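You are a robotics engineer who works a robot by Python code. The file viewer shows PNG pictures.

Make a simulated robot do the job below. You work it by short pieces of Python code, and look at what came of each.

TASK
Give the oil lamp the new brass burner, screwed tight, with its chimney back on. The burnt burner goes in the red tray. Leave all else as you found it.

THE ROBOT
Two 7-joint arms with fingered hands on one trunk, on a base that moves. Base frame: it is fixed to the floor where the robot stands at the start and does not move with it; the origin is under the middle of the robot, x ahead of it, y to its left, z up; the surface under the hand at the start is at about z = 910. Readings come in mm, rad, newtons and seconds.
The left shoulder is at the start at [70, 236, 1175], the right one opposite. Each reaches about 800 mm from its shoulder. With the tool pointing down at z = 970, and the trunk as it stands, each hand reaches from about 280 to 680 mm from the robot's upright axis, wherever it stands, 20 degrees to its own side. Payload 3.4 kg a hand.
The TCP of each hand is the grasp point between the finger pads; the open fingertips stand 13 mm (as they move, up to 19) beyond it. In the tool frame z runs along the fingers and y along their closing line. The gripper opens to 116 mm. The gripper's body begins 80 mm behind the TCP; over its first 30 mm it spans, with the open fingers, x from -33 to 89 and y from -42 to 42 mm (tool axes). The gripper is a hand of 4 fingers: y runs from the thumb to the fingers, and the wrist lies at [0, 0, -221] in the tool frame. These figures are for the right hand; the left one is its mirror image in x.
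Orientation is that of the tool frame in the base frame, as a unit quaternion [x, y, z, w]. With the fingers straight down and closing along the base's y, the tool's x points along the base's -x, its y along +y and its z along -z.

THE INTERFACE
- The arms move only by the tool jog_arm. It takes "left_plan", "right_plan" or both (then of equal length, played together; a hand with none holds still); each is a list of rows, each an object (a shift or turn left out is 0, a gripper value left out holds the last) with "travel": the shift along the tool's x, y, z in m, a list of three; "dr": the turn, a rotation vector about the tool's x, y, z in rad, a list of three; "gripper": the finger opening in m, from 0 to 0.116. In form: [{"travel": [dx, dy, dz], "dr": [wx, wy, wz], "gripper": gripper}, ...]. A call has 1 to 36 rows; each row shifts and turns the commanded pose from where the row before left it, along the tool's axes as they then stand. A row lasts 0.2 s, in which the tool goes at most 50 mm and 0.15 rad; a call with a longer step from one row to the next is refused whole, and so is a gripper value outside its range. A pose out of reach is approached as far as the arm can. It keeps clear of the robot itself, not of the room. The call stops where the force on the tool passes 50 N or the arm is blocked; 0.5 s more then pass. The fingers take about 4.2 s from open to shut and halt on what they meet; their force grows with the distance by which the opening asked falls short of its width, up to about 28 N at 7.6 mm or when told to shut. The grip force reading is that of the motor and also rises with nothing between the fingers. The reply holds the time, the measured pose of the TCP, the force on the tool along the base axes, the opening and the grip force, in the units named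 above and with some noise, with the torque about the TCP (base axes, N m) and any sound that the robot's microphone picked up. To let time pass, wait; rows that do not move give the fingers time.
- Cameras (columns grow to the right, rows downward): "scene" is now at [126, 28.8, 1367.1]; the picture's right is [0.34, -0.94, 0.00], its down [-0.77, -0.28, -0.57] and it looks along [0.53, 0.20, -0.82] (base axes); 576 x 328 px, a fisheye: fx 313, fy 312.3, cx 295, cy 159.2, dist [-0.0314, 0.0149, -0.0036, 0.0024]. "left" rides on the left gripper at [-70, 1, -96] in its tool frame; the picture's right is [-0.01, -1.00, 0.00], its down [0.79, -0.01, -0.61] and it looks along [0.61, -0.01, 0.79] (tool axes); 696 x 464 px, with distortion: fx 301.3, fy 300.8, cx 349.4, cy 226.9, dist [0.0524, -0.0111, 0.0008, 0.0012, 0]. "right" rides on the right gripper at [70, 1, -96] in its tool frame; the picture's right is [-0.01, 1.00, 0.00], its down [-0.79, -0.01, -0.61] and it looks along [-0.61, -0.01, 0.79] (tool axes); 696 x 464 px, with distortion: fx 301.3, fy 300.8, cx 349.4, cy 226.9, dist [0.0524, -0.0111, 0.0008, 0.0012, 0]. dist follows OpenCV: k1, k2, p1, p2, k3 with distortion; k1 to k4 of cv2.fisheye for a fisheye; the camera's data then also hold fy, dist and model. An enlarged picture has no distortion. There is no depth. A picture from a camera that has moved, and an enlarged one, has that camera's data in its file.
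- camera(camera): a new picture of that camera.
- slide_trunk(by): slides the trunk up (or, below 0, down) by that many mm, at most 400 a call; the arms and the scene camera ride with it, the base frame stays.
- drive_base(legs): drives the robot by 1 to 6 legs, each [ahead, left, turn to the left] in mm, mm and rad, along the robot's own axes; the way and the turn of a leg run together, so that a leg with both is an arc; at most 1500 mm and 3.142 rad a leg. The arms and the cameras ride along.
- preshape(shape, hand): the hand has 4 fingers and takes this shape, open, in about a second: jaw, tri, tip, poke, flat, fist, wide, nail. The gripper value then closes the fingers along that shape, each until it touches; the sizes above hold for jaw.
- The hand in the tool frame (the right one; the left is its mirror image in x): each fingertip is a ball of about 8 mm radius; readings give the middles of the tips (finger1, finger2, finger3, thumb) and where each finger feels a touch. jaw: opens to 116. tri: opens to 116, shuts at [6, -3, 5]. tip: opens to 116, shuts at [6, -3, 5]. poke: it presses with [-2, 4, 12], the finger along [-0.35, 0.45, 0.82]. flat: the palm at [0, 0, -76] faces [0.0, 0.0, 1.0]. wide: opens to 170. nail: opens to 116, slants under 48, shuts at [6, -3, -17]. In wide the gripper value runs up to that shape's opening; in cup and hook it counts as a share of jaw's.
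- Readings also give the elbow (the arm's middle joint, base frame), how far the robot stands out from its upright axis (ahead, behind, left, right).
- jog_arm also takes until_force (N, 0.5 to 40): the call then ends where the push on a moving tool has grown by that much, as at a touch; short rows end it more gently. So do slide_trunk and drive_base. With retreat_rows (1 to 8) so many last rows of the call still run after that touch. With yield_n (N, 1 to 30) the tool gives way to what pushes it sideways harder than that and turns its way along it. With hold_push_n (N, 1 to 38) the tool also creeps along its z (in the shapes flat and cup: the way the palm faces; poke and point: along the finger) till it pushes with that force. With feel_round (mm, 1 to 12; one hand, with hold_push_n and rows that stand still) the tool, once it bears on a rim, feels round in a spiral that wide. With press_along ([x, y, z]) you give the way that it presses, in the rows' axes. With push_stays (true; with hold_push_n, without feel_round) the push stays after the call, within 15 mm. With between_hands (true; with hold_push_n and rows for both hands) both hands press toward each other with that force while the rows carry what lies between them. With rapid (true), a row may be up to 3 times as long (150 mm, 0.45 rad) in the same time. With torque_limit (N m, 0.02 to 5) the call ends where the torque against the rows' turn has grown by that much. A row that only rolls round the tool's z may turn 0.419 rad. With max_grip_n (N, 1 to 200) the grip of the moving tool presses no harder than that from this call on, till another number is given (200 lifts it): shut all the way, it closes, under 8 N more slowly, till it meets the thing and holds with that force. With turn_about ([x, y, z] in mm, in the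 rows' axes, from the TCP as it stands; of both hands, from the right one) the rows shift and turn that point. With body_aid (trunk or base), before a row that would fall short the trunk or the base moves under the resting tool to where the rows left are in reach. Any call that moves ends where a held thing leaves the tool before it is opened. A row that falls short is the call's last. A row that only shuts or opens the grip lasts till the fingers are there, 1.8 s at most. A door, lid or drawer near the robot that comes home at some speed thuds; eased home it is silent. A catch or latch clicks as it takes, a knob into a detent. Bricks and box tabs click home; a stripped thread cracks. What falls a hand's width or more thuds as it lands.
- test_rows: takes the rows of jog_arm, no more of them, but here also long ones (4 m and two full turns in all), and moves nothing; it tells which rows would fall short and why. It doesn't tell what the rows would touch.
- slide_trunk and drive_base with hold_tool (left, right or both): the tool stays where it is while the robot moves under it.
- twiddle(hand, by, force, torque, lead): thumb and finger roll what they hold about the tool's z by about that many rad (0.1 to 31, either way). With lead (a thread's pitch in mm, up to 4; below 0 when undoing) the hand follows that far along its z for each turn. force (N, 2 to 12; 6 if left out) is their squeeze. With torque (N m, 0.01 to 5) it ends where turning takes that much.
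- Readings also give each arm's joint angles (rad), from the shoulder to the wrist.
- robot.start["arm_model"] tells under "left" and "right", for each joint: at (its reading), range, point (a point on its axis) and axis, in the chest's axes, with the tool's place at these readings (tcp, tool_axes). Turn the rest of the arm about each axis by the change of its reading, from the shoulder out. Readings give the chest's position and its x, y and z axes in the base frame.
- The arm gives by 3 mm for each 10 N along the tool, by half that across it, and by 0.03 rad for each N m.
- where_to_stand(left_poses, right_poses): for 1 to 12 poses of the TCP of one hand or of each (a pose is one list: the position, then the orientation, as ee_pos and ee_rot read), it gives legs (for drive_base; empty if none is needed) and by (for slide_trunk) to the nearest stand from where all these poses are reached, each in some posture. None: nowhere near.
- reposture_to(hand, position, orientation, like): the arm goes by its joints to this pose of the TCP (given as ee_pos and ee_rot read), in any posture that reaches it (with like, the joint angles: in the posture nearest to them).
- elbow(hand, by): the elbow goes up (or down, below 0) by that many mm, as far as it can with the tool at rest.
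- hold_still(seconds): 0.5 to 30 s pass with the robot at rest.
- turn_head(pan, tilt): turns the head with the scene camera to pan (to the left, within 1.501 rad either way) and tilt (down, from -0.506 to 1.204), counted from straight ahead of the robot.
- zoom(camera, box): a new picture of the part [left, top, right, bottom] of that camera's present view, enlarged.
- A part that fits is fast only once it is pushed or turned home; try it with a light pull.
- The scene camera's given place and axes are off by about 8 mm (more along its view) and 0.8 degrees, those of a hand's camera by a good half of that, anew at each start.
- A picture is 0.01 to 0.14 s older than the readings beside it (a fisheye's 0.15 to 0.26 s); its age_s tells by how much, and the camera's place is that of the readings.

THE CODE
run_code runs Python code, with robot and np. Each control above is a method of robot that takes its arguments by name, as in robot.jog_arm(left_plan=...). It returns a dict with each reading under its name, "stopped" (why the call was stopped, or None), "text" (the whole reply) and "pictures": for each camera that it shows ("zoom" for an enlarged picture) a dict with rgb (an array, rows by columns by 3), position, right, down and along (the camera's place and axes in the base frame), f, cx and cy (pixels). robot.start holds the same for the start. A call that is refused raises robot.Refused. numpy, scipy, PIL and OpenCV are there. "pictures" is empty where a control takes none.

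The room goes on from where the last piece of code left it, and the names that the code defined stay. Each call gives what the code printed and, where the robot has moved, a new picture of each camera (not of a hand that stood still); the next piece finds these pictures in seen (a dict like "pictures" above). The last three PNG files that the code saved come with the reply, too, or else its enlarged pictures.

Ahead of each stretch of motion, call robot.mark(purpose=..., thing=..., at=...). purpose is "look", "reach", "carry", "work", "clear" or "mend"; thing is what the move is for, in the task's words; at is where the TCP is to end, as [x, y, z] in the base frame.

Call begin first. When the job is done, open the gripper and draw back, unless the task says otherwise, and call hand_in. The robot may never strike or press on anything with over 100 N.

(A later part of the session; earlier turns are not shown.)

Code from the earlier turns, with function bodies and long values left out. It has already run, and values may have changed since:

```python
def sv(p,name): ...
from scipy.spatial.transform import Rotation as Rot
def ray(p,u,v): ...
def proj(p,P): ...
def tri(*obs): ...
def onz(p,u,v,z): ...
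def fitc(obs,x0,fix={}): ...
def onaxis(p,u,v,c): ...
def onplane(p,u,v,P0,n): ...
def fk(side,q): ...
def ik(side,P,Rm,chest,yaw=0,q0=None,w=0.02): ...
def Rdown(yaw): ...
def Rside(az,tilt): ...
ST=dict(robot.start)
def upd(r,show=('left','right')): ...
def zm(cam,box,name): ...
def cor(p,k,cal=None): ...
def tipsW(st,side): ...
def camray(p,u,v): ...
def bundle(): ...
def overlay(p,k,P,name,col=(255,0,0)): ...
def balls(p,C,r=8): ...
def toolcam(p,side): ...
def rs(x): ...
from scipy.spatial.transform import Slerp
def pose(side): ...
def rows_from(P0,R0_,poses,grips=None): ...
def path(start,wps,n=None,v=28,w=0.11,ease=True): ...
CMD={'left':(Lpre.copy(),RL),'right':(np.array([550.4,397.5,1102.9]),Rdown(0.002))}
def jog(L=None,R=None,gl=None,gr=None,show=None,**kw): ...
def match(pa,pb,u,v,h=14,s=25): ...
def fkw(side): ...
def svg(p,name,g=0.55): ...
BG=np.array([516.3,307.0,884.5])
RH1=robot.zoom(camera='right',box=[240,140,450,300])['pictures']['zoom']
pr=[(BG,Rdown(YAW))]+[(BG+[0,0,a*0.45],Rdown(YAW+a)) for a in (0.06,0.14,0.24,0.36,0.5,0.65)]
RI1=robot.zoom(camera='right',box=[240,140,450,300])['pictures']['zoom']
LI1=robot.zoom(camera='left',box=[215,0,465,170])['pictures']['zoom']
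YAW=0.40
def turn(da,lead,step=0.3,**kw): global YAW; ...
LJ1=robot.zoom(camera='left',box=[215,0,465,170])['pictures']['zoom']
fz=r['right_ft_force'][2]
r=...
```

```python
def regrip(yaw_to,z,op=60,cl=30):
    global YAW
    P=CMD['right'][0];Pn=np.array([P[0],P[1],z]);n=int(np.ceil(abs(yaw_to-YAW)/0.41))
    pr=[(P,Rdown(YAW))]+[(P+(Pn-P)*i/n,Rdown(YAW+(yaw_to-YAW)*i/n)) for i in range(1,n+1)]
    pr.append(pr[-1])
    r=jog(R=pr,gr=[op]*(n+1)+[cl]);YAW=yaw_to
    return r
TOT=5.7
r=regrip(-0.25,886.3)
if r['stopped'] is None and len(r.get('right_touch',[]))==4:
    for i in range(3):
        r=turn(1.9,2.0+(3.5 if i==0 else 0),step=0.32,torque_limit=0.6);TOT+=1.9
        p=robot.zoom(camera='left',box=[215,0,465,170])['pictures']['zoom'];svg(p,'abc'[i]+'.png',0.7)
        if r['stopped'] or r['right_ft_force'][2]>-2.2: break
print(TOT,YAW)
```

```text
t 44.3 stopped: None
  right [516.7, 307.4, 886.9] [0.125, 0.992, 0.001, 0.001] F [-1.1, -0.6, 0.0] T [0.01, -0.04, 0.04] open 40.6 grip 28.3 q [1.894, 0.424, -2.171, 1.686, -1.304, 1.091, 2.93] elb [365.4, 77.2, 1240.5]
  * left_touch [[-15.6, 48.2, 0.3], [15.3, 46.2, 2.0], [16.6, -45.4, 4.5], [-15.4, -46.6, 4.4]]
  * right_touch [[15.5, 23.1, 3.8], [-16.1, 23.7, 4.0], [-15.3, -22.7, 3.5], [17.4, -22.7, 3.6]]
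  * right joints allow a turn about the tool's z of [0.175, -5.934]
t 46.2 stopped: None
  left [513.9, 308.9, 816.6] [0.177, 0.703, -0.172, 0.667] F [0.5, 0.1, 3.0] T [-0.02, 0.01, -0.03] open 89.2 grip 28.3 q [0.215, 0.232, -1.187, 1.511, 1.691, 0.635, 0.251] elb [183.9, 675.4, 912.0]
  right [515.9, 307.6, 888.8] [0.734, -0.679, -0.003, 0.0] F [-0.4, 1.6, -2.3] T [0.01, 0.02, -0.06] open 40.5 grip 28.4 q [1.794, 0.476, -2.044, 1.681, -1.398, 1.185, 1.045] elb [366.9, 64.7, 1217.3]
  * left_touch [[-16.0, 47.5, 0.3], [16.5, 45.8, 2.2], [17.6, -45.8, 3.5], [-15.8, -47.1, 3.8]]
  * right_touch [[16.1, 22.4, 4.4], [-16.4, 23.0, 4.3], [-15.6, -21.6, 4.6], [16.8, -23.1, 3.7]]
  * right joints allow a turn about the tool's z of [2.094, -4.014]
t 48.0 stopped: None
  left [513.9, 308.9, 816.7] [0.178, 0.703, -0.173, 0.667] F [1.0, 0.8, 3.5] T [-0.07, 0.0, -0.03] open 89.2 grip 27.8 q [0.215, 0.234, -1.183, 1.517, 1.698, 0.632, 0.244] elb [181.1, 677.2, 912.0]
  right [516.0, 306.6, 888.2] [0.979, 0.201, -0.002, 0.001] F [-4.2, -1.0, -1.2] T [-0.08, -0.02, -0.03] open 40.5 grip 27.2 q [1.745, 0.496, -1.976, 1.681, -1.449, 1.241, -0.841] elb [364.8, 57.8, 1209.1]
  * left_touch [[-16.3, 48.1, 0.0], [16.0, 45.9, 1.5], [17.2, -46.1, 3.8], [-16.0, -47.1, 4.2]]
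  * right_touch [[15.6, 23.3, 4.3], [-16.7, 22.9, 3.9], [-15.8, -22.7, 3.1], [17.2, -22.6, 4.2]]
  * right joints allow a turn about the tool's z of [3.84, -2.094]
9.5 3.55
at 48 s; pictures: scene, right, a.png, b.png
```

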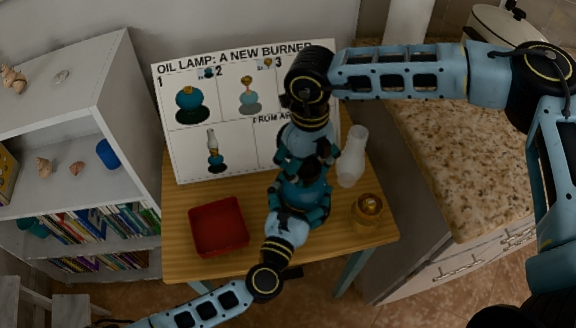

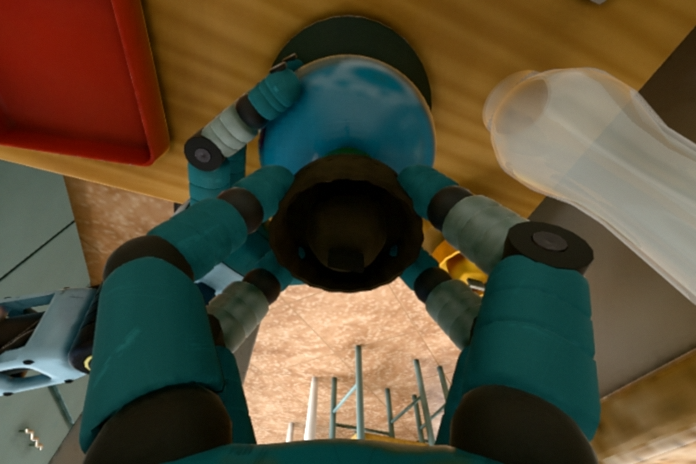

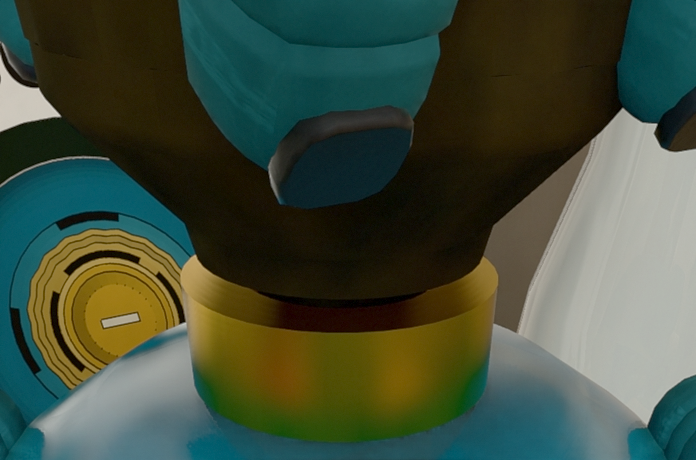

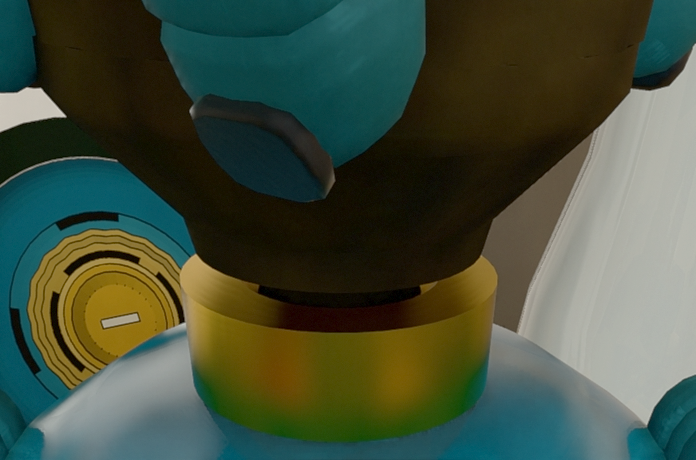

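```python
P=CMD['right'][0];print(P)
pr=[(P+[0,0,h],Rdown(YAW+a)) for h,a in ((0.8,0.15),(1.6,0.3),(2.4,0.45),(3.2,0.6))]
r=jog(R=pr,until_force=7,show=['left','right'])
YAW=float(np.unwrap([YAW,np.arctan2(-CMD['right'][1][1,0],-CMD['right'][1][0,0])])[1]);print(YAW)
p=robot.zoom(camera='left',box=[215,0,465,170])['pictures']['zoom'];svg(p,'a.png',0.7)
```

```text
[516.3        307.         888.56795794]
t 49.5 stopped: stopped in row 4 (right hand): the force on the tool changed by as much as was asked; the commanded pose now lies on the row's line, as far along as the tool got
  left [513.9, 308.9, 816.7] [0.178, 0.704, -0.172, 0.666] F [0.4, 1.2, 0.3] T [-0.03, -0.02, 0.05] open 89.2 grip 28.1 q [0.215, 0.234, -1.183, 1.52, 1.7, 0.632, 0.239] elb [181.1, 677.2, 912.0]
  right [516.1, 306.4, 888.3] [0.913, 0.408, -0.002, 0.001] F [-0.4, -0.6, -0.3] T [-0.01, -0.01, 0.03] open 40.5 grip 27.8 q [1.721, 0.508, -1.946, 1.686, -1.471, 1.26, -1.274] elb [366.1, 55.7, 1198.2]
  * left_touch [[-14.3, 48.1, -0.3], [16.7, 45.6, 2.1], [17.0, -46.0, 3.6], [-15.7, -47.1, 3.9]]
  * right_touch [[15.8, 23.0, 3.0], [-16.0, 21.6, 3.8], [-15.5, -23.0, 3.9], [16.6, -22.8, 3.6]]
  * right joints allow a turn about the tool's z of [4.538, -1.571]
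  * stopped in row 4 (right hand) the force on the tool changed by as much as was asked; the commanded pose now lies on the row's line, as far along as the tool got
3.982102199819238
at 50 s; pictures: scene, right, a.png
```

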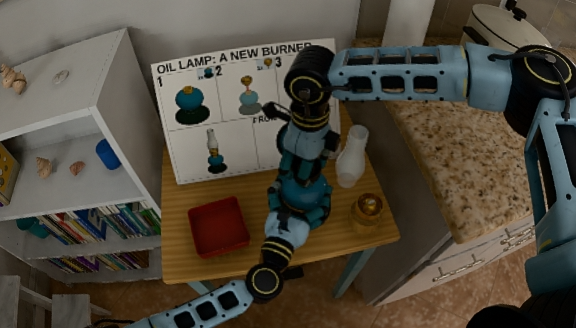

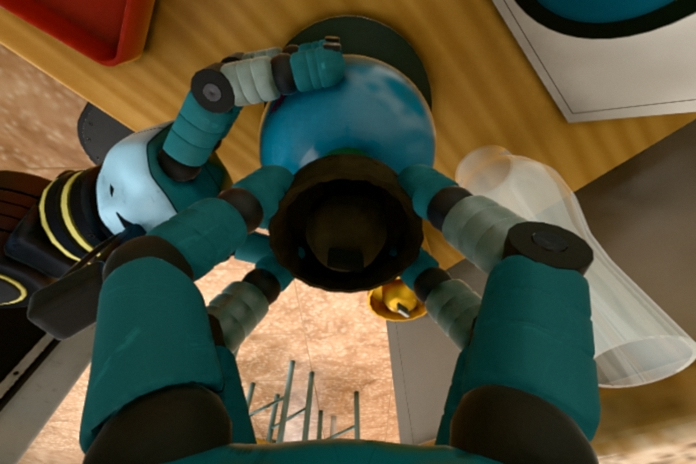

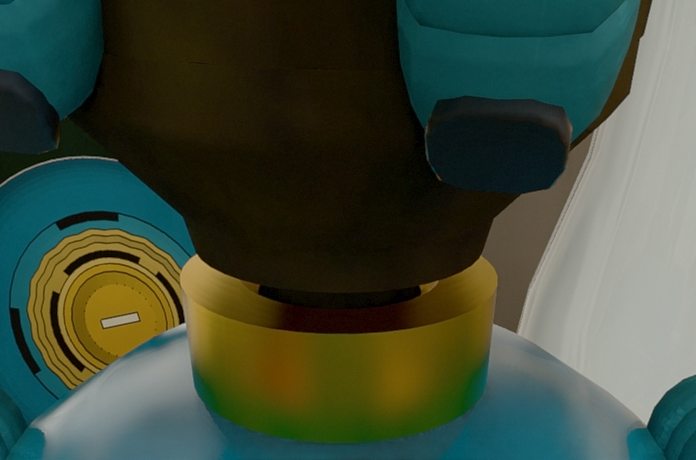

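```python
TOT+=5.5-3.55
r=turn(5.5-YAW,2.2+5.0,step=0.31,torque_limit=0.6)
p=robot.zoom(camera='left',box=[215,0,465,170])['pictures']['zoom'];svg(p,'a.png',0.7);print(CMD['right'][0],TOT)
```

```text
t 51.2 stopped: None
  left [513.9, 308.8, 816.4] [0.179, 0.703, -0.173, 0.666] F [-0.1, 2.2, 0.0] T [0.02, -0.01, -0.04] open 89.2 grip 28.6 q [0.213, 0.236, -1.183, 1.524, 1.702, 0.632, 0.236] elb [181.1, 677.2, 912.0]
  right [515.4, 307.9, 889.9] [0.373, 0.928, 0.0, 0.001] F [-1.8, -2.2, -1.0] T [-0.06, -0.01, -0.06] open 40.5 grip 28.3 q [1.7, 0.518, -1.915, 1.688, -1.494, 1.279, -2.805] elb [362.1, 53.1, 1195.5]
  * left_touch [[-15.4, 48.5, 0.3], [16.2, 46.2, 2.3], [17.6, -47.0, 4.6], [-16.1, -47.9, 4.3]]
  * right_touch [[15.8, 22.7, 3.7], [-15.8, 22.2, 4.1], [-15.7, -22.4, 3.9], [16.8, -22.5, 3.9]]
  * right joints allow a turn about the tool's z of [5.934, -0.175]
[516.1        306.4        890.03938275] 11.45
at 51 s; pictures: scene, right, a.png
```

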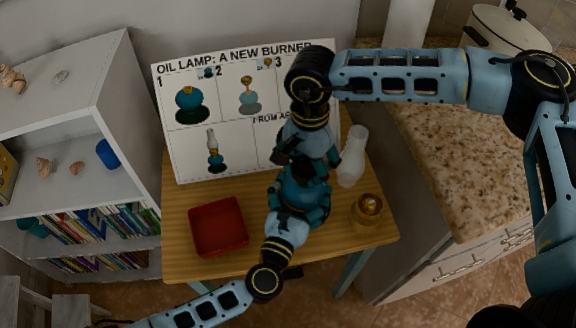

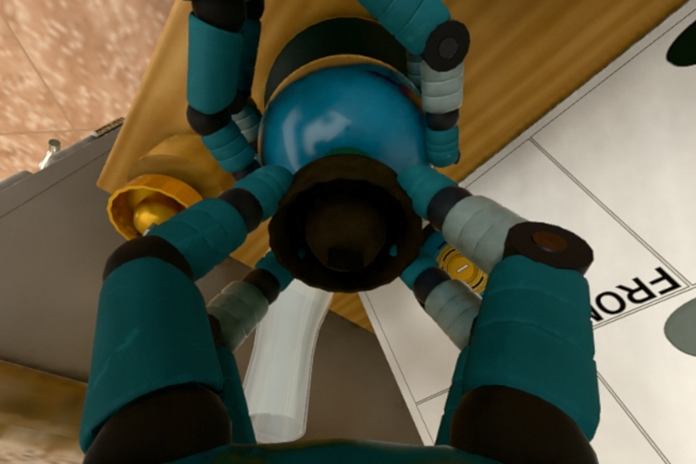

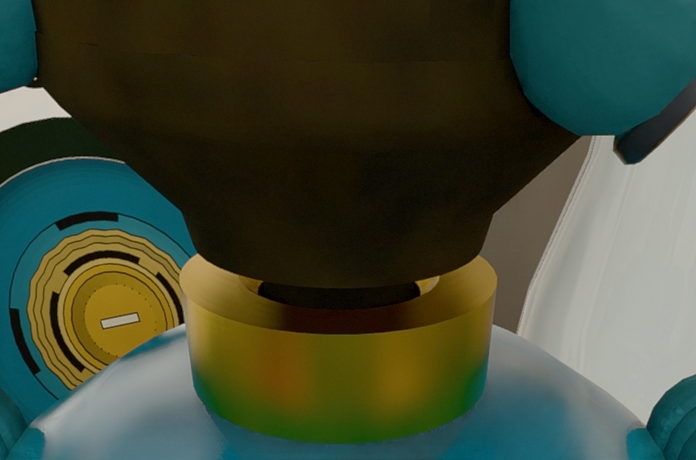

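```python
P=CMD['right'][0]
pr=[(P+[0,0,h],Rdown(YAW)) for h in (1,2,3,4.5,6.5,9)]
r=jog(R=pr,until_force=5,show=['left','right'])
p=robot.zoom(camera='left',box=[215,0,465,170])['pictures']['zoom'];svg(p,'a.png',0.7)
```

```text
t 52.4 stopped: stopped in row 4 (right hand): the force on the tool changed by as much as was asked; the commanded pose now lies on the row's line, as far along as the tool got
  left [513.9, 308.9, 816.4] [0.178, 0.703, -0.172, 0.667] F [0.4, 1.1, -0.3] T [0.0, -0.02, -0.01] open 89.2 grip 28.3 q [0.213, 0.234, -1.183, 1.522, 1.702, 0.632, 0.237] elb [181.1, 677.2, 912.0]
  right [515.4, 307.8, 889.8] [0.375, 0.927, 0.0, 0.002] F [-1.4, 0.1, -0.1] T [-0.08, 0.0, 0.03] open 40.5 grip 27.6 q [1.698, 0.518, -1.915, 1.688, -1.494, 1.279, -2.803] elb [362.1, 53.1, 1195.5]
  * left_touch [[-14.7, 47.6, 0.1], [16.2, 46.5, 1.6], [16.5, -46.5, 4.7], [-15.7, -47.0, 4.3]]
  * right_touch [[16.3, 23.2, 3.8], [-15.7, 22.3, 3.9], [-17.2, -23.0, 3.7], [17.5, -22.9, 3.7]]
  * right joints allow a turn about the tool's z of [5.934, -0.175]
  * stopped in row 4 (right hand) the force on the tool changed by as much as was asked; the commanded pose now lies on the row's line, as far along as the tool got
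at 52 s; pictures: scene, a.png
```

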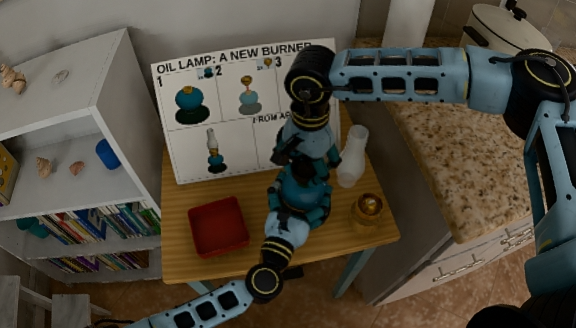

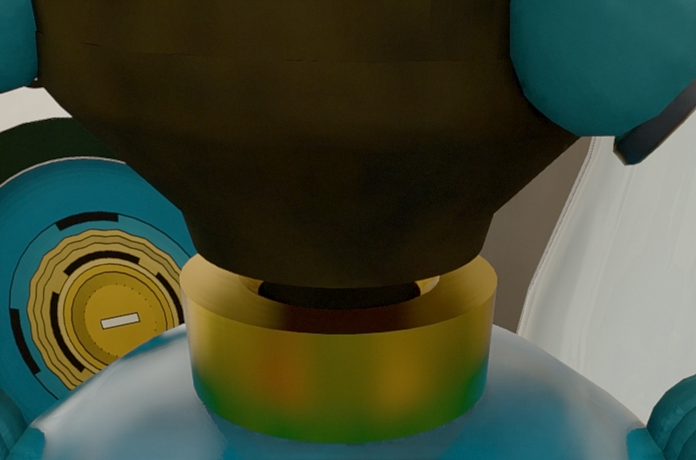

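```python
CMD['right']=(np.array([515.9,307.2,889.3]),Rdown(YAW))
r=regrip(-0.25,888.3)
if r['stopped'] is None and len(r.get('right_touch',[]))==4:
    P=CMD['right'][0];A=np.linspace(0,4.6,16)[1:]
    pr=[(P+[0,0,a*2/2/np.pi+min(a,1.5)*1.1],Rdown(YAW+a)) for a in A]
    r=jog(R=pr,torque_limit=0.6,show=['left','right'])
    if r['stopped'] is None: YAW+=4.6;TOT+=4.6
p=robot.zoom(camera='left',box=[215,0,465,170])['pictures']['zoom'];svg(p,'a.png',0.7);print(CMD['right'][0],TOT)
```

```text
t 58.3 stopped: None
  right [514.7, 307.5, 887.8] [0.117, 0.993, 0.005, 0.003] F [-0.4, -1.1, 1.7] T [0.05, -0.03, 0.03] open 41.0 grip 28.0 q [1.873, 0.45, -2.133, 1.695, -1.333, 1.117, 2.922] elb [364.6, 70.5, 1236.0]
  * left_touch [[-15.0, 48.4, -0.1], [17.4, 45.7, 1.6], [16.8, -45.8, 4.6], [-15.9, -47.3, 3.9]]
  * right_touch [[16.2, 22.7, 5.6], [-16.5, 22.9, 4.9], [-16.1, -22.9, 5.5], [16.2, -22.5, 4.2]]
  * right joints allow a turn about the tool's z of [0.175, -5.934]
t 62.0 stopped: None
  left [513.9, 308.8, 816.4] [0.177, 0.704, -0.171, 0.666] F [0.4, 1.3, 0.5] T [-0.03, -0.03, -0.01] open 89.2 grip 28.1 q [0.213, 0.234, -1.183, 1.522, 1.702, 0.632, 0.237] elb [183.6, 675.9, 907.7]
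  right [516.2, 307.7, 890.3] [0.819, 0.574, 0.003, -0.002] F [-0.9, -1.0, 0.0] T [-0.01, 0.01, 0.0] open 40.8 grip 27.5 q [1.712, 0.52, -1.925, 1.691, -1.48, 1.269, -1.656] elb [365.3, 54.6, 1196.6]
  * left_touch [[-15.6, 48.3, 0.2], [17.5, 45.3, 1.4], [17.6, -45.7, 3.6], [-15.9, -46.7, 4.1]]
  * right_touch [[16.4, 22.5, 4.1], [-16.5, 22.3, 5.5], [-15.8, -23.4, 5.7], [15.8, -23.1, 3.8]]
  * right joints allow a turn about the tool's z of [4.712, -1.222]
[515.9        307.2        891.41422548] 16.049999999999997
at 62 s; pictures: scene, right, a.png
```

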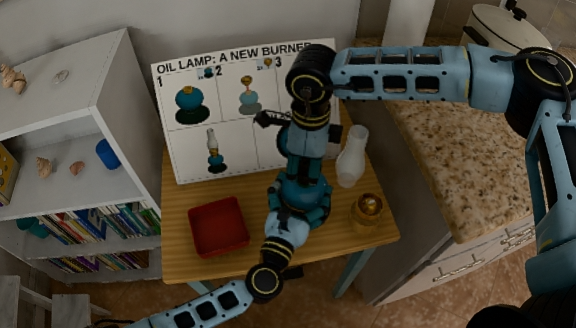

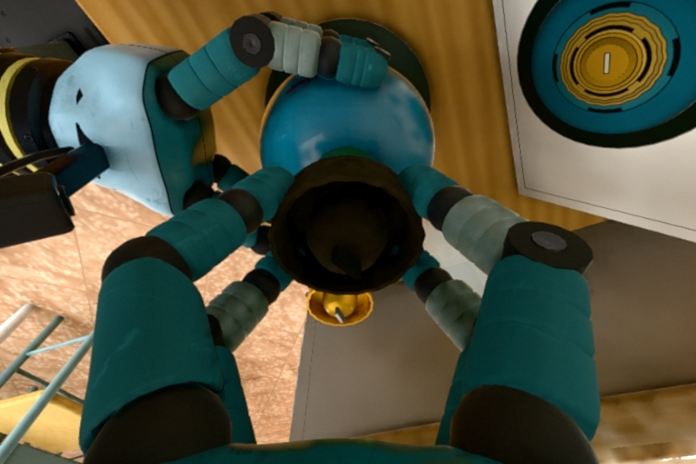

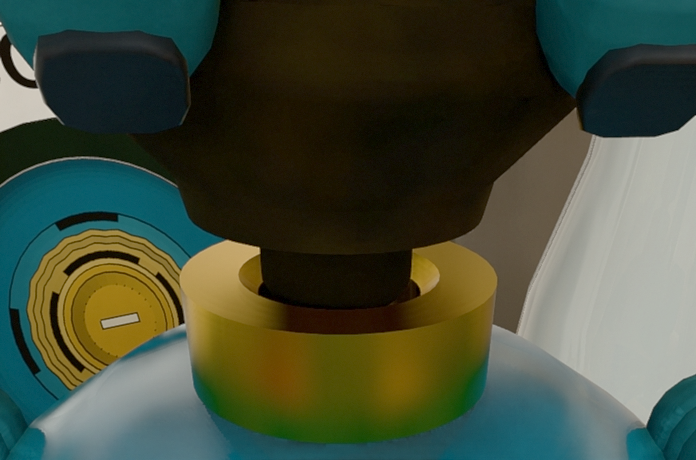

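```python
LFREE=p;PFREE=pose('right')
robot.mark(purpose='carry',thing='burnt burner',at=[470,505,800])
P=CMD['right'][0]
pr=[(P+[0,0,h],Rdown(YAW)) for h in (2,5,10,17,25,33,40,44)]
r=jog(R=pr,until_force=6,show=['left','right'])
LM1=robot.zoom(camera='left',box=[215,0,465,170])['pictures']['zoom'];svg(LM1,'a.png',0.7)
SM1=robot.zoom(camera='scene',box=[255,110,365,220])['pictures']['zoom'];svg(SM1,'b.png',0.7)
```

```text
t 64.7 stopped: None
  left [513.9, 308.8, 816.4] [0.178, 0.704, -0.171, 0.666] F [0.6, 0.3, -0.2] T [-0.02, -0.01, -0.03] open 89.2 grip 28.1 q [0.213, 0.234, -1.183, 1.522, 1.702, 0.632, 0.236] elb [183.6, 675.9, 907.7]
  right [516.6, 307.0, 934.0] [0.819, 0.573, 0.003, -0.002] F [-0.1, 0.0, -1.2] T [0.01, 0.02, 0.02] open 40.8 grip 28.2 q [1.78, 0.541, -1.869, 1.714, -1.419, 1.353, -1.662] elb [358.5, 48.2, 1217.4]
  * left_touch [[-14.3, 48.6, 0.1], [17.0, 46.2, 2.6], [17.4, -46.1, 3.8], [-16.1, -46.8, 4.4]]
  * right_touch [[15.8, 23.3, 5.2], [-16.0, 22.6, 4.9], [-15.9, -23.2, 4.9], [16.9, -23.2, 4.3]]
  * right joints allow a turn about the tool's z of [4.887, -1.222]
at 65 s; pictures: scene, right, a.png, b.png
```

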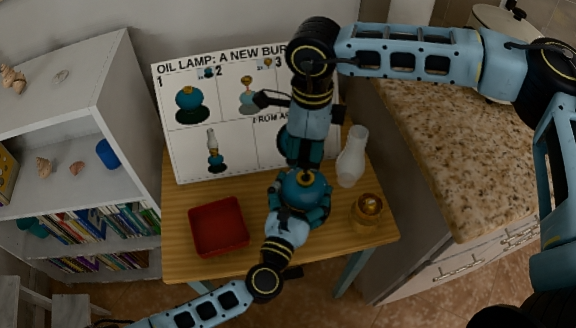

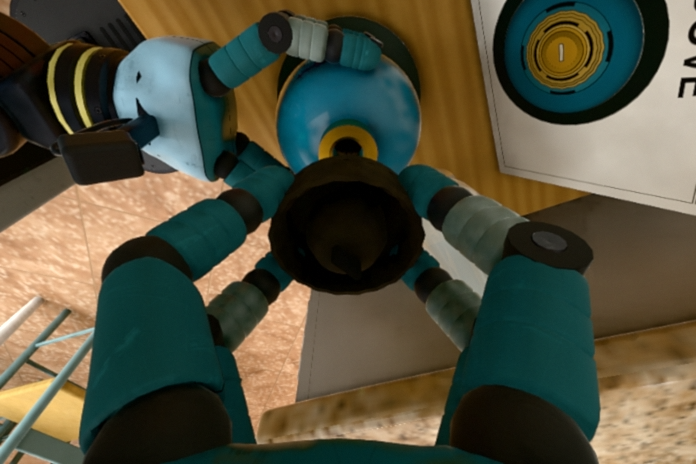

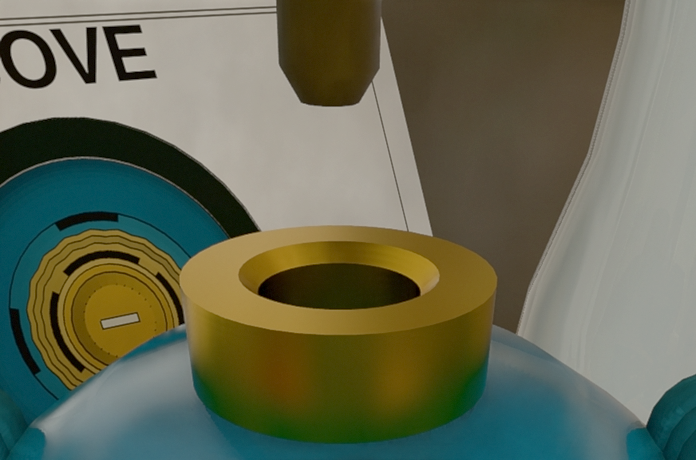

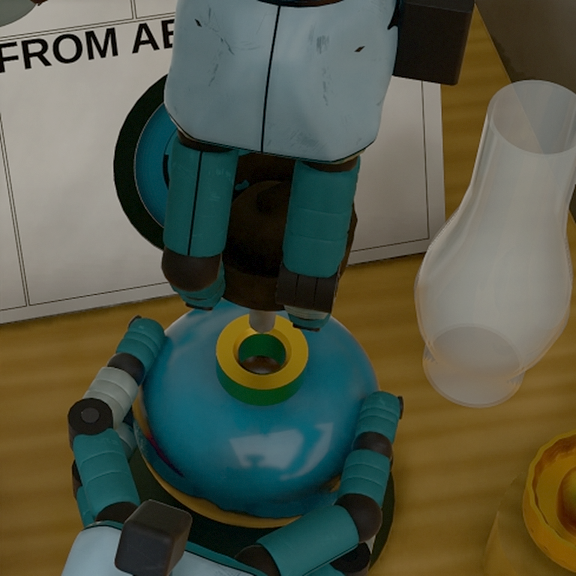

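```python
print('wick tip',onaxis(cor(LM1,'l'),330,104,np.array([516.5,307])))
COL=[(LM1,'l',[(180,277),(498,279),(339,225),(339,335),(228,318),(450,318)]),(SM1,'s',[(216,352),(309,352),(262,390)])]
print('collar',fitc([(cor(p,k),l) for p,k,l in COL],[516,307,858,17.7]))
th=np.radians(28);RT=Rot.from_rotvec([0,-th,0]).as_matrix()@Rdown(np.pi);print(RT[:,2])
TP=np.array([503,508,746.])-57*RT[:,2]
CMD['right']=(pose('right')[0],CMD['right'][1])
Rm=Slerp([0,1],Rot.from_matrix([CMD['right'][1],RT]))
pr=path(CMD['right'],[([512,410,936],Rm(0.3).as_matrix()),([488,497,885],Rm(0.75).as_matrix()),(TP+[0,0,14],RT)])
print(len(pr),TP,robot.test_rows(right_plan=rows_from(*CMD['right'],pr))['text'])
r=jog(R=pr)
if r['stopped'] is None:
    P=CMD['right'][0]
    r=jog(R=[(P-[0,0,h],RT) for h in np.arange(2.5,26,2.5)],until_force=2.5)
SN1=robot.zoom(camera='scene',box=[165,160,315,310])['pictures']['zoom'];svg(SN1,'a.png',0.7)
```

```text
wick tip (array([516.3, 306.5, 874.7]), 0.5)
collar (array([512.8, 307.9, 859.6,  17.3]), np.float64(0.53))
[ 0.46947156  0.         -0.88294759]
15 [476.24012092 508.         796.32801279] every row is in reach
right fingertips at the last pose, as now bent (base frame): [[493.0, 481.0, 817.0], [459.0, 481.0, 799.0], [459.0, 535.0, 799.0], [492.0, 535.0, 818.0]]
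t 68.3 stopped: None
  right [473.5, 509.4, 812.2] [0.97, 0.006, 0.243, -0.004] F [-0.9, -0.2, -1.3] T [0.0, -0.02, 0.0] open 40.7 grip 28.5 q [1.58, -0.194, -2.101, 1.539, -2.079, 1.166, 0.389] elb [379.7, 242.5, 1160.3]
  * left_touch [[-14.8, 48.0, 0.4], [17.8, 45.8, 2.1], [17.3, -46.3, 3.5], [-15.8, -47.3, 3.5]]
  * right_touch [[16.0, 23.4, 4.9], [-16.2, 23.2, 6.1], [-16.1, -23.5, 5.1], [15.3, -23.2, 4.5]]
  * right joints allow a turn about the tool's z of [3.142, -2.618]
t 70.4 stopped: stopped in row 8 (right hand): the force on the tool changed by as much as was asked; the commanded pose now lies on the row's line, as far along as the tool got
  right [472.2, 509.5, 797.8] [0.97, 0.006, 0.243, -0.003] F [0.6, -0.6, 0.0] T [0.03, -0.04, 0.01] open 40.7 grip 28.0 q [1.51, -0.182, -2.087, 1.513, -2.14, 1.187, 0.372] elb [379.1, 240.5, 1141.4]
  * left_touch [[-15.6, 47.7, -0.2], [16.2, 46.1, 1.6], [17.2, -45.7, 4.0], [-15.8, -47.9, 4.1]]
  * right_touch [[16.4, 23.3, 5.8], [-15.9, 22.5, 4.6], [-16.1, -23.8, 5.1], [16.2, -24.0, 4.3]]
  * right joints allow a turn about the tool's z of [3.142, -2.618]
  * stopped in row 8 (right hand) the force on the tool changed by as much as was asked; the commanded pose now lies on the row's line, as far along as the tool got
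at 70 s; pictures: scene, right, a.png
```

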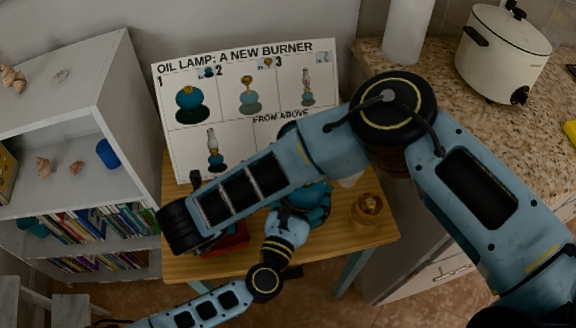

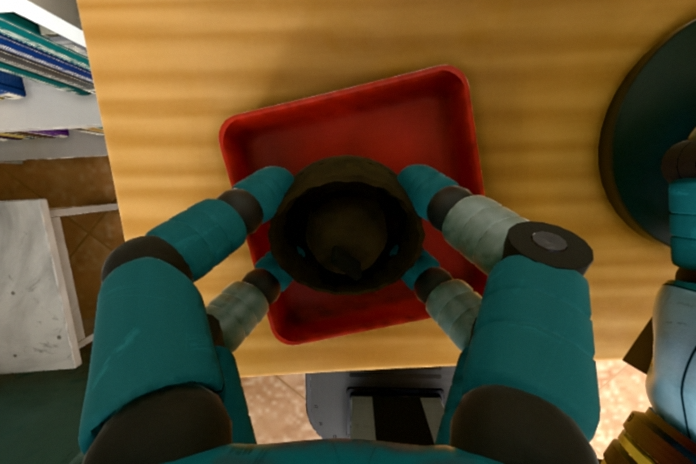

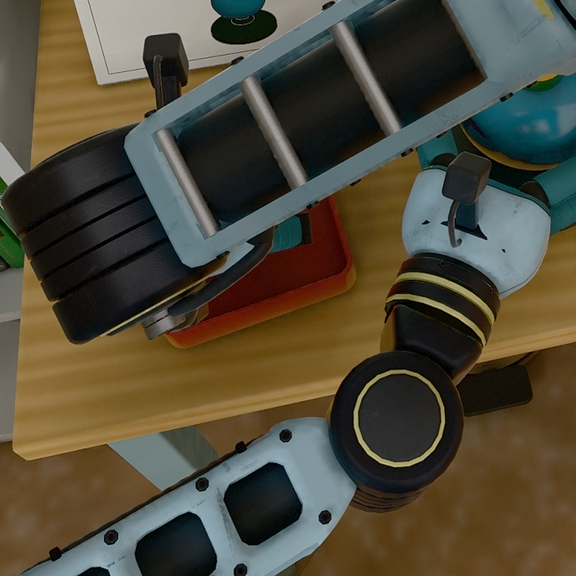

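```python
robot.mark(purpose='clear',thing='burnt burner',at=[480,490,900])
r=jog(R=[CMD['right']],gr=74)
```

```text
t 72.1 stopped: None
  right [472.1, 509.5, 797.9] [0.97, 0.007, 0.243, -0.004] F [0.4, -0.7, -0.2] T [0.01, -0.01, -0.02] open 73.1 grip 0.1 q [1.51, -0.182, -2.087, 1.515, -2.138, 1.185, 0.372] elb [378.2, 239.8, 1144.1]
  * left_mean force [0.16, -1.29, -0.52]
  * left_touch [[-14.7, 48.0, -0.5], [17.5, 46.0, 1.8], [17.8, -46.8, 3.5], [-16.4, -47.0, 3.9]]
  * right_mean force [-0.09, 0.01, -0.16]
  * right joints allow a turn about the tool's z of [3.142, -2.618]
at 72 s; pictures: scene, right
```

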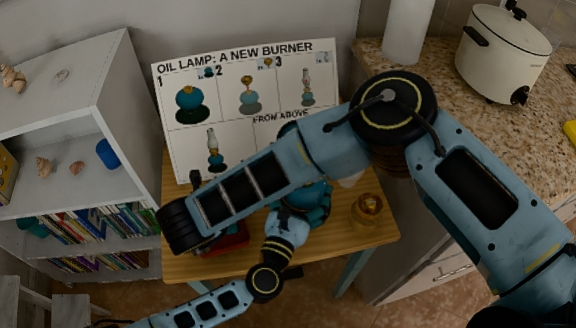

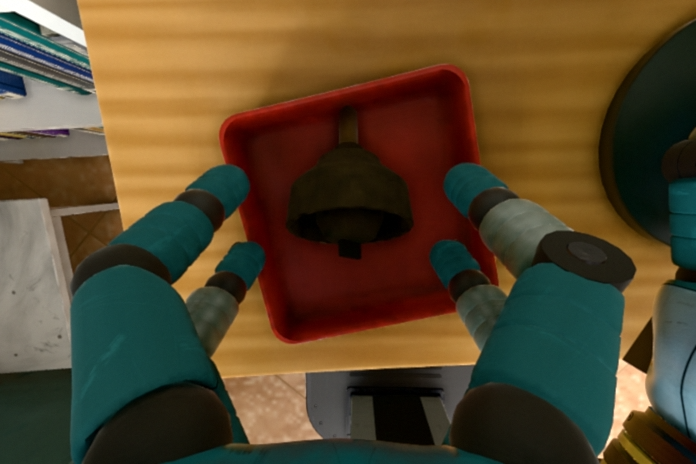

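```python
NB=np.array([459.0,177.9,808.6]);YN=3.93
robot.mark(purpose='reach',thing='new brass burner',at=[float(v) for v in NB])
CMD['right']=pose('right')
Rm=Slerp([0,1],Rot.from_matrix([CMD['right'][1],Rdown(YN)]));rm=lambda u:Rm(u).as_matrix()
pr=path(CMD['right'],[([474,506,880],rm(0.15)),([490,430,948],rm(0.45)),([485,300,952],rm(0.8)),([462,195,925],rm(1)),(NB+[0,0,45],rm(1))],v=33)
print(len(pr),robot.test_rows(right_plan=rows_from(*CMD['right'],pr))['text'])
r=jog(R=pr,gr=[74]*5+[66]*(len(pr)-5))
RP1=zm('right',[250,100,445,240],'a.png')
SP1=zm('scene',[290,135,420,265],'b.png');svg(SP1,'b.png',0.7)
```

```text
19 every row is in reach
right fingertips at the last pose, as now bent (base frame): [[505.0, 158.0, 849.0], [478.0, 131.0, 849.0], [414.0, 194.0, 849.0], [441.0, 221.0, 848.0]]
t 76.5 stopped: None
  right [459.4, 176.2, 852.9] [0.924, 0.382, 0.001, 0.001] F [-0.4, 0.0, -0.1] T [0.01, 0.02, 0.01] open 66.2 grip 0.1 q [1.676, 1.009, -2.011, 2.025, -1.684, 1.232, -1.33] elb [282.6, -48.0, 1178.6]
  * left_touch [[-15.0, 48.0, -0.1], [17.1, 45.2, 2.2], [17.0, -45.8, 3.8], [-16.3, -46.8, 3.9]]
  * right joints allow a turn about the tool's z of [4.363, -1.571]
at 77 s; pictures: scene, right, a.png, b.png
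```

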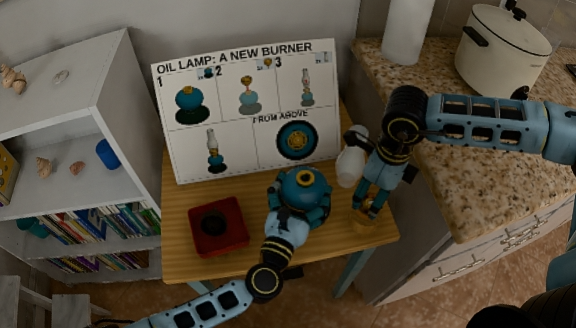

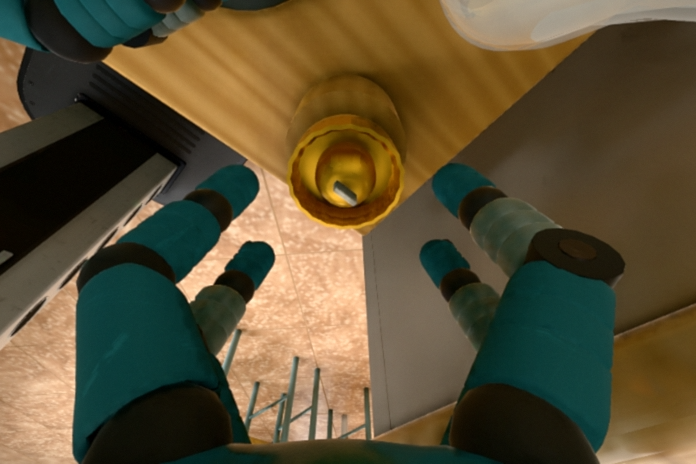

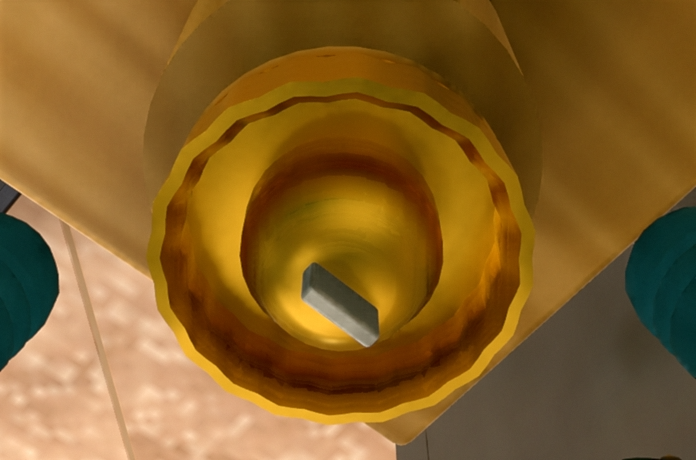

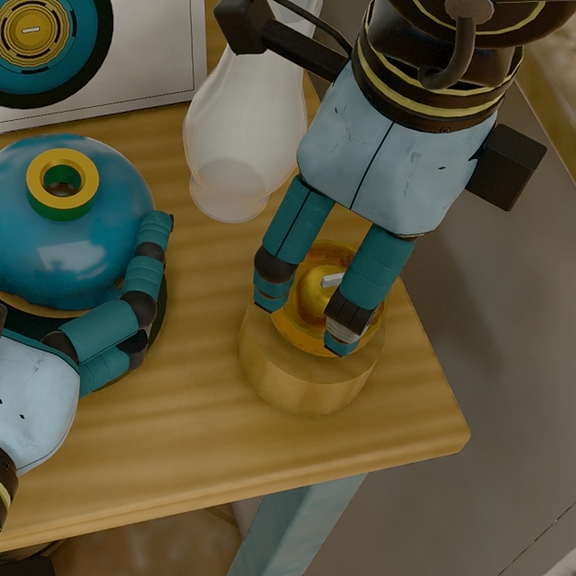

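```python
pts=[(149,250),(535,250),(343,79),(343,423),(205,129),(480,129),(205,372),(480,372)]
a,_=fitc([(cor(RP1,'r'),pts)],[459,178,813.6,29.5],{3:29.5});b,_=fitc([(cor(RP1,'r'),pts)],[459,178,813.6,29.5],{2:813.6});print(a,b)
assert np.hypot(*(a[:2]-NB[:2]))<4 and abs(a[2]-813.6)<4
NB=np.r_[(a[:2]+NB[:2])/2,(a[2]+813.6)/2-5.3];print(NB)
CMD['right']=(pose('right')[0],CMD['right'][1])
pr=path(CMD['right'],[(NB,Rdown(YN))],n=6)
r=jog(R=pr+[pr[-1]],gr=[66]*6+[30])
RQ1=zm('right',[240,140,450,300],'a.png')
```

```text
[459.6 177.4 811.5  29.5] [460.4 178.2 813.6  29. ]
[459.3  177.65 807.25]
t 79.6 stopped: None
  right [459.2, 176.5, 808.3] [0.924, 0.382, 0.001, 0.001] F [1.0, 0.3, 0.5] T [-0.01, -0.05, -0.01] open 39.1 grip 28.0 q [1.576, 0.96, -2.042, 1.96, -1.763, 1.14, -1.311] elb [293.7, -43.6, 1162.7]
  * left_touch [[-14.9, 48.2, -0.3], [17.2, 45.7, 2.2], [16.6, -45.9, 4.9], [-15.7, -46.8, 4.7]]
  * right_touch [[15.6, 22.9, 5.1], [-16.4, 23.3, 3.8], [-15.7, -22.9, 5.3], [17.3, -21.2, 3.8]]
  * right joints allow a turn about the tool's z of [4.363, -1.571]
at 80 s; pictures: scene, right, a.png
```

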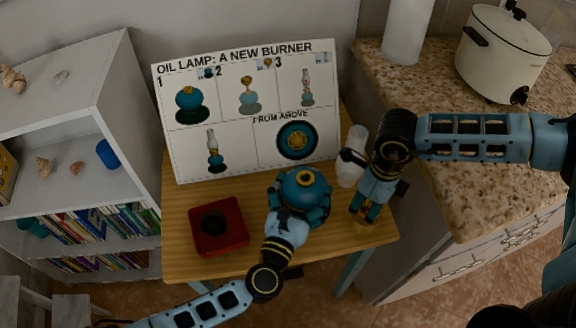

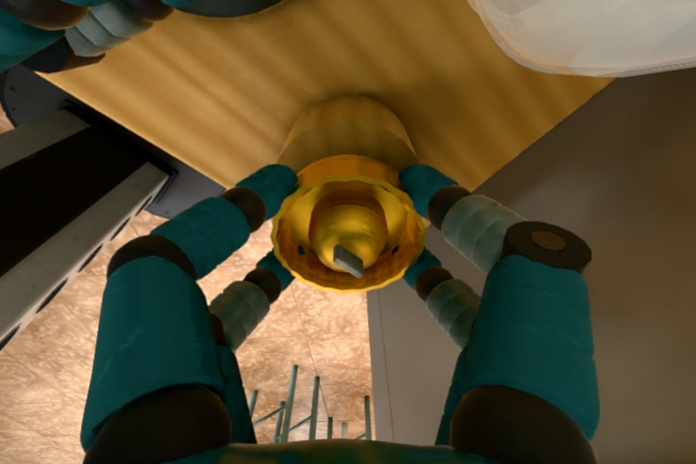

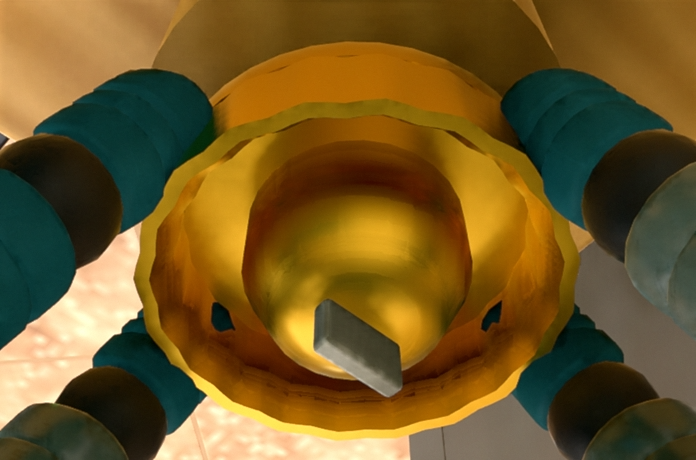

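```python
robot.mark(purpose='carry',thing='new brass burner',at=[516,307,889])
P=CMD['right'][0]
r=jog(R=[(P+[0,0,h],Rdown(YN)) for h in (2,6,12,20,30,42)])
SQ=zm('scene',[320,150,420,250],'b.png');svg(SQ,'b.png',0.7)
if r['stopped'] is None and r['right_ft_force'][2]>-2.6 and len(r.get('right_touch',[]))==4:
    YAW=5.5
    pr=path(CMD['right'],[([461,186,915],Rdown(4.25)),([488,248,940],Rdown(4.9)),([516,307,928],Rdown(YAW))],w=0.125)
    r=jog(R=pr)
    LQ1=robot.zoom(camera='left',box=[215,0,465,170])['pictures']['zoom'];svg(LQ1,'a.png',0.7)
    SQ1=robot.zoom(camera='scene',box=[255,110,365,220])['pictures']['zoom'];svg(SQ1,'b.png',0.7)
    RQ2=zm('right',[240,110,450,300],'c.png')
```

```text
t 81.4 stopped: None
  right [458.9, 177.4, 848.4] [0.924, 0.382, 0.002, 0.001] F [-0.1, 0.2, 0.0] T [0.04, -0.01, 0.03] open 39.1 grip 28.4 q [1.649, 1.007, -1.991, 2.023, -1.7, 1.234, -1.325] elb [283.2, -50.3, 1176.3]
  * left_touch [[-14.7, 47.6, 0.3], [16.5, 45.6, 2.0], [17.1, -46.4, 4.1], [-16.5, -47.1, 4.6]]
  * right_touch [[16.4, 23.3, 5.0], [-16.0, 23.0, 3.9], [-15.3, -21.3, 4.2], [17.7, -20.7, 4.1]]
  * right joints allow a turn about the tool's z of [4.363, -1.571]
t 85.3 stopped: None
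  right [515.8, 306.5, 929.3] [0.383, 0.924, -0.001, -0.001] F [-0.2, 0.1, -1.3] T [-0.03, -0.02, -0.01] open 39.4 grip 28.4 q [1.733, 0.543, -1.831, 1.703, -1.457, 1.381, -2.791] elb [362.6, 48.4, 1205.7]
  * left_touch [[-15.2, 47.7, 0.3], [16.7, 45.5, 2.7], [16.8, -46.4, 3.6], [-16.5, -47.4, 3.5]]
  * right_touch [[16.1, 23.0, 4.5], [-16.6, 22.8, 3.9], [-16.1, -23.5, 5.5], [17.1, -22.3, 4.5]]
  * right joints allow a turn about the tool's z of [6.109, -0.175]
at 85 s; pictures: scene, right, a.png, b.png, c.png
```

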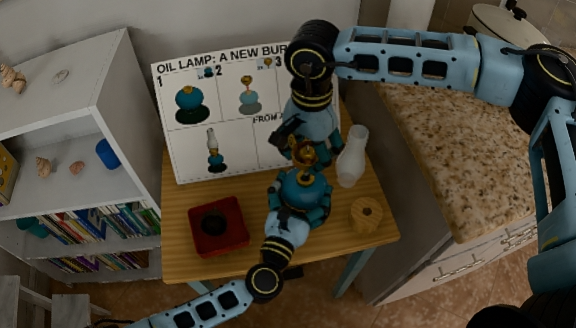

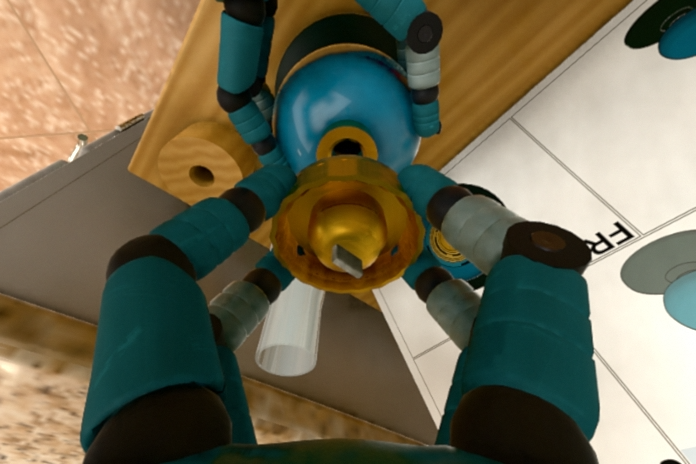

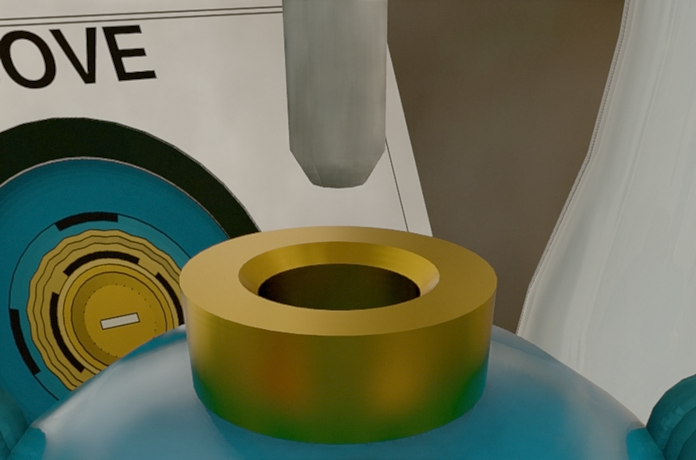

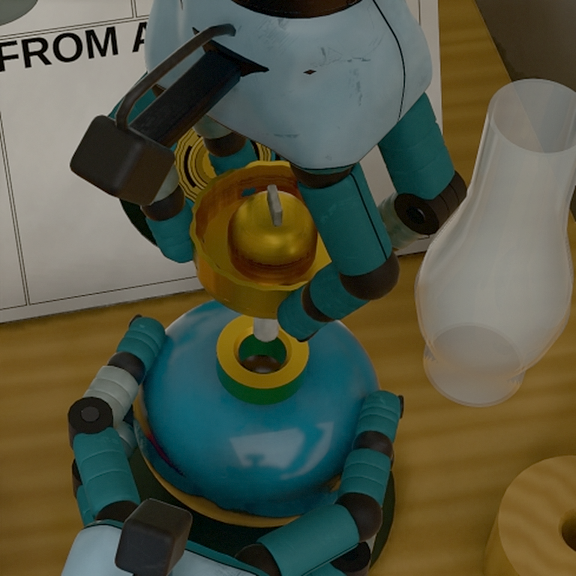

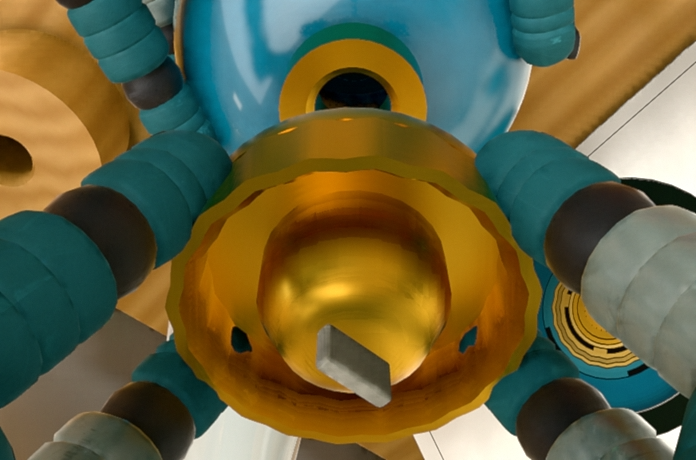

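```python
print('tip new',tri((cor(LQ1,'l'),337,182),(cor(SQ1,'s'),266,333)),'tip old',tri((cor(LM1,'l'),330,101),(cor(SM1,'s'),263,324)),'hole',tri((cor(LQ1,'l'),339,273),(cor(SQ1,'s'),262.5,352)))
P=CMD['right'][0]
r=jog(R=[(P-[0,0,h],Rdown(YAW)) for h in (4,9,14,19,24,28)],until_force=3)
LR1=robot.zoom(camera='left',box=[215,0,465,170])['pictures']['zoom'];svg(LR1,'a.png',0.7)
```

```text
tip new (array([515.4, 306.7, 868. ]), [0.4, 0.4]) tip old (array([515. , 307.9, 875.4]), [0.7, 0.7]) hole (array([512.2, 308.3, 859.8]), [0.4, 0.4])
t 87.1 stopped: None
  right [517.2, 306.8, 901.0] [0.383, 0.924, -0.001, 0.0] F [-0.4, 0.1, -1.0] T [0.04, 0.01, 0.02] open 39.4 grip 28.5 q [1.682, 0.534, -1.857, 1.695, -1.504, 1.333, -2.784] elb [362.1, 50.1, 1196.7]
  * left_touch [[-14.8, 48.5, -0.3], [16.6, 46.2, 2.0], [16.9, -45.4, 3.7], [-16.4, -47.9, 3.3]]
  * right_touch [[16.3, 22.5, 3.7], [-15.6, 22.2, 3.8], [-15.5, -23.6, 4.6], [17.9, -21.6, 4.1]]
  * right joints allow a turn about the tool's z of [5.76, -0.175]
at 87 s; pictures: scene, right, a.png
```

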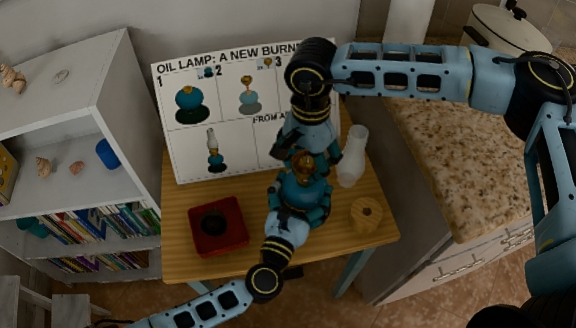

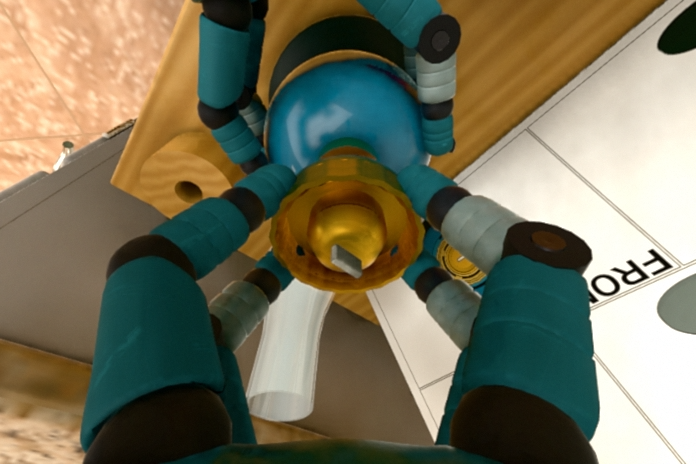

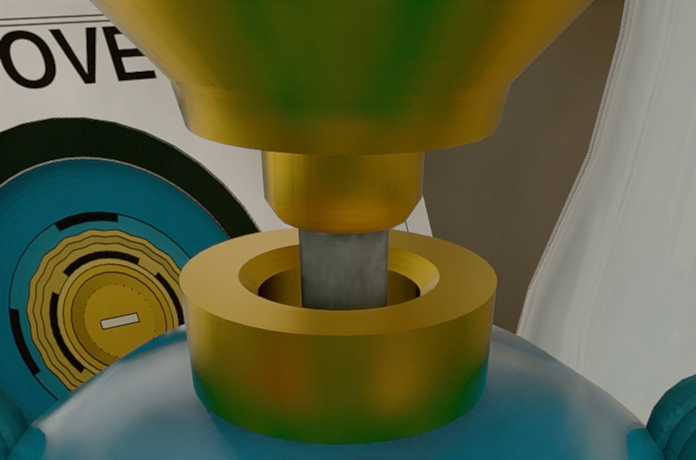

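```python
pc=cor(LR1,'l')
col,_=fitc([(pc,[(180,277),(498,279),(339,226),(339,335),(228,318),(450,318)])],[516,307,858,17.7],{2:858});print('collar',col)
ob,_=fitc([(pc,[(195,248),(484,250),(340,288)])],[*col[:2],862,16],{0:col[0],1:col[1]});print('old base',ob)
nb,_=fitc([(pc,[(185,123),(498,126),(342,154)])],[*col[:2],875,ob[3]],{3:ob[3]});print('new base',nb)
d=np.clip(col[:2]-nb[:2],-1.2,1.2);print(d)
P=CMD['right'][0]+np.r_[d,0]
r=jog(R=[(P-[0,0,h],Rdown(YAW)) for h in (2,4,6,8,9.5,11,12.5,14,15.5,17)],until_force=4,show=['left','right'])
LS1=robot.zoom(camera='left',box=[215,0,465,170])['pictures']['zoom'];svg(LS1,'a.png',0.7)
```

```text
collar [516.8 305.4 858.   17.9]
old base [516.8 305.4 861.9  16.1]
new base [517.7 304.4 873.2  16.1]
[-0.9  1. ]
t 89.3 stopped: stopped in row 8 (right hand): the force on the tool changed by as much as was asked; the commanded pose now lies on the row's line, as far along as the tool got
  left [513.9, 308.8, 816.5] [0.178, 0.703, -0.171, 0.667] F [-0.5, 0.3, 0.0] T [0.0, -0.03, -0.05] open 89.1 grip 28.2 q [0.213, 0.236, -1.182, 1.525, 1.705, 0.63, 0.23] elb [182.0, 676.6, 910.4]
  right [515.9, 306.3, 890.9] [0.384, 0.923, -0.001, 0.001] F [-0.3, -1.1, 0.6] T [0.0, -0.07, -0.05] open 39.4 grip 28.0 q [1.665, 0.529, -1.866, 1.693, -1.524, 1.316, -2.777] elb [362.5, 53.1, 1190.5]
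  * left_touch [[-14.7, 48.1, 0.3], [17.1, 46.2, 2.1], [17.5, -45.3, 4.4], [-15.4, -46.4, 3.7]]
  * right_touch [[16.1, 23.0, 4.4], [-15.8, 22.5, 3.7], [-16.1, -22.5, 5.3], [16.9, -21.9, 3.1]]
  * right joints allow a turn about the tool's z of [5.76, -0.175]
  * stopped in row 8 (right hand) the force on the tool changed by as much as was asked; the commanded pose now lies on the row's line, as far along as the tool got
at 89 s; pictures: scene, right, a.png
```

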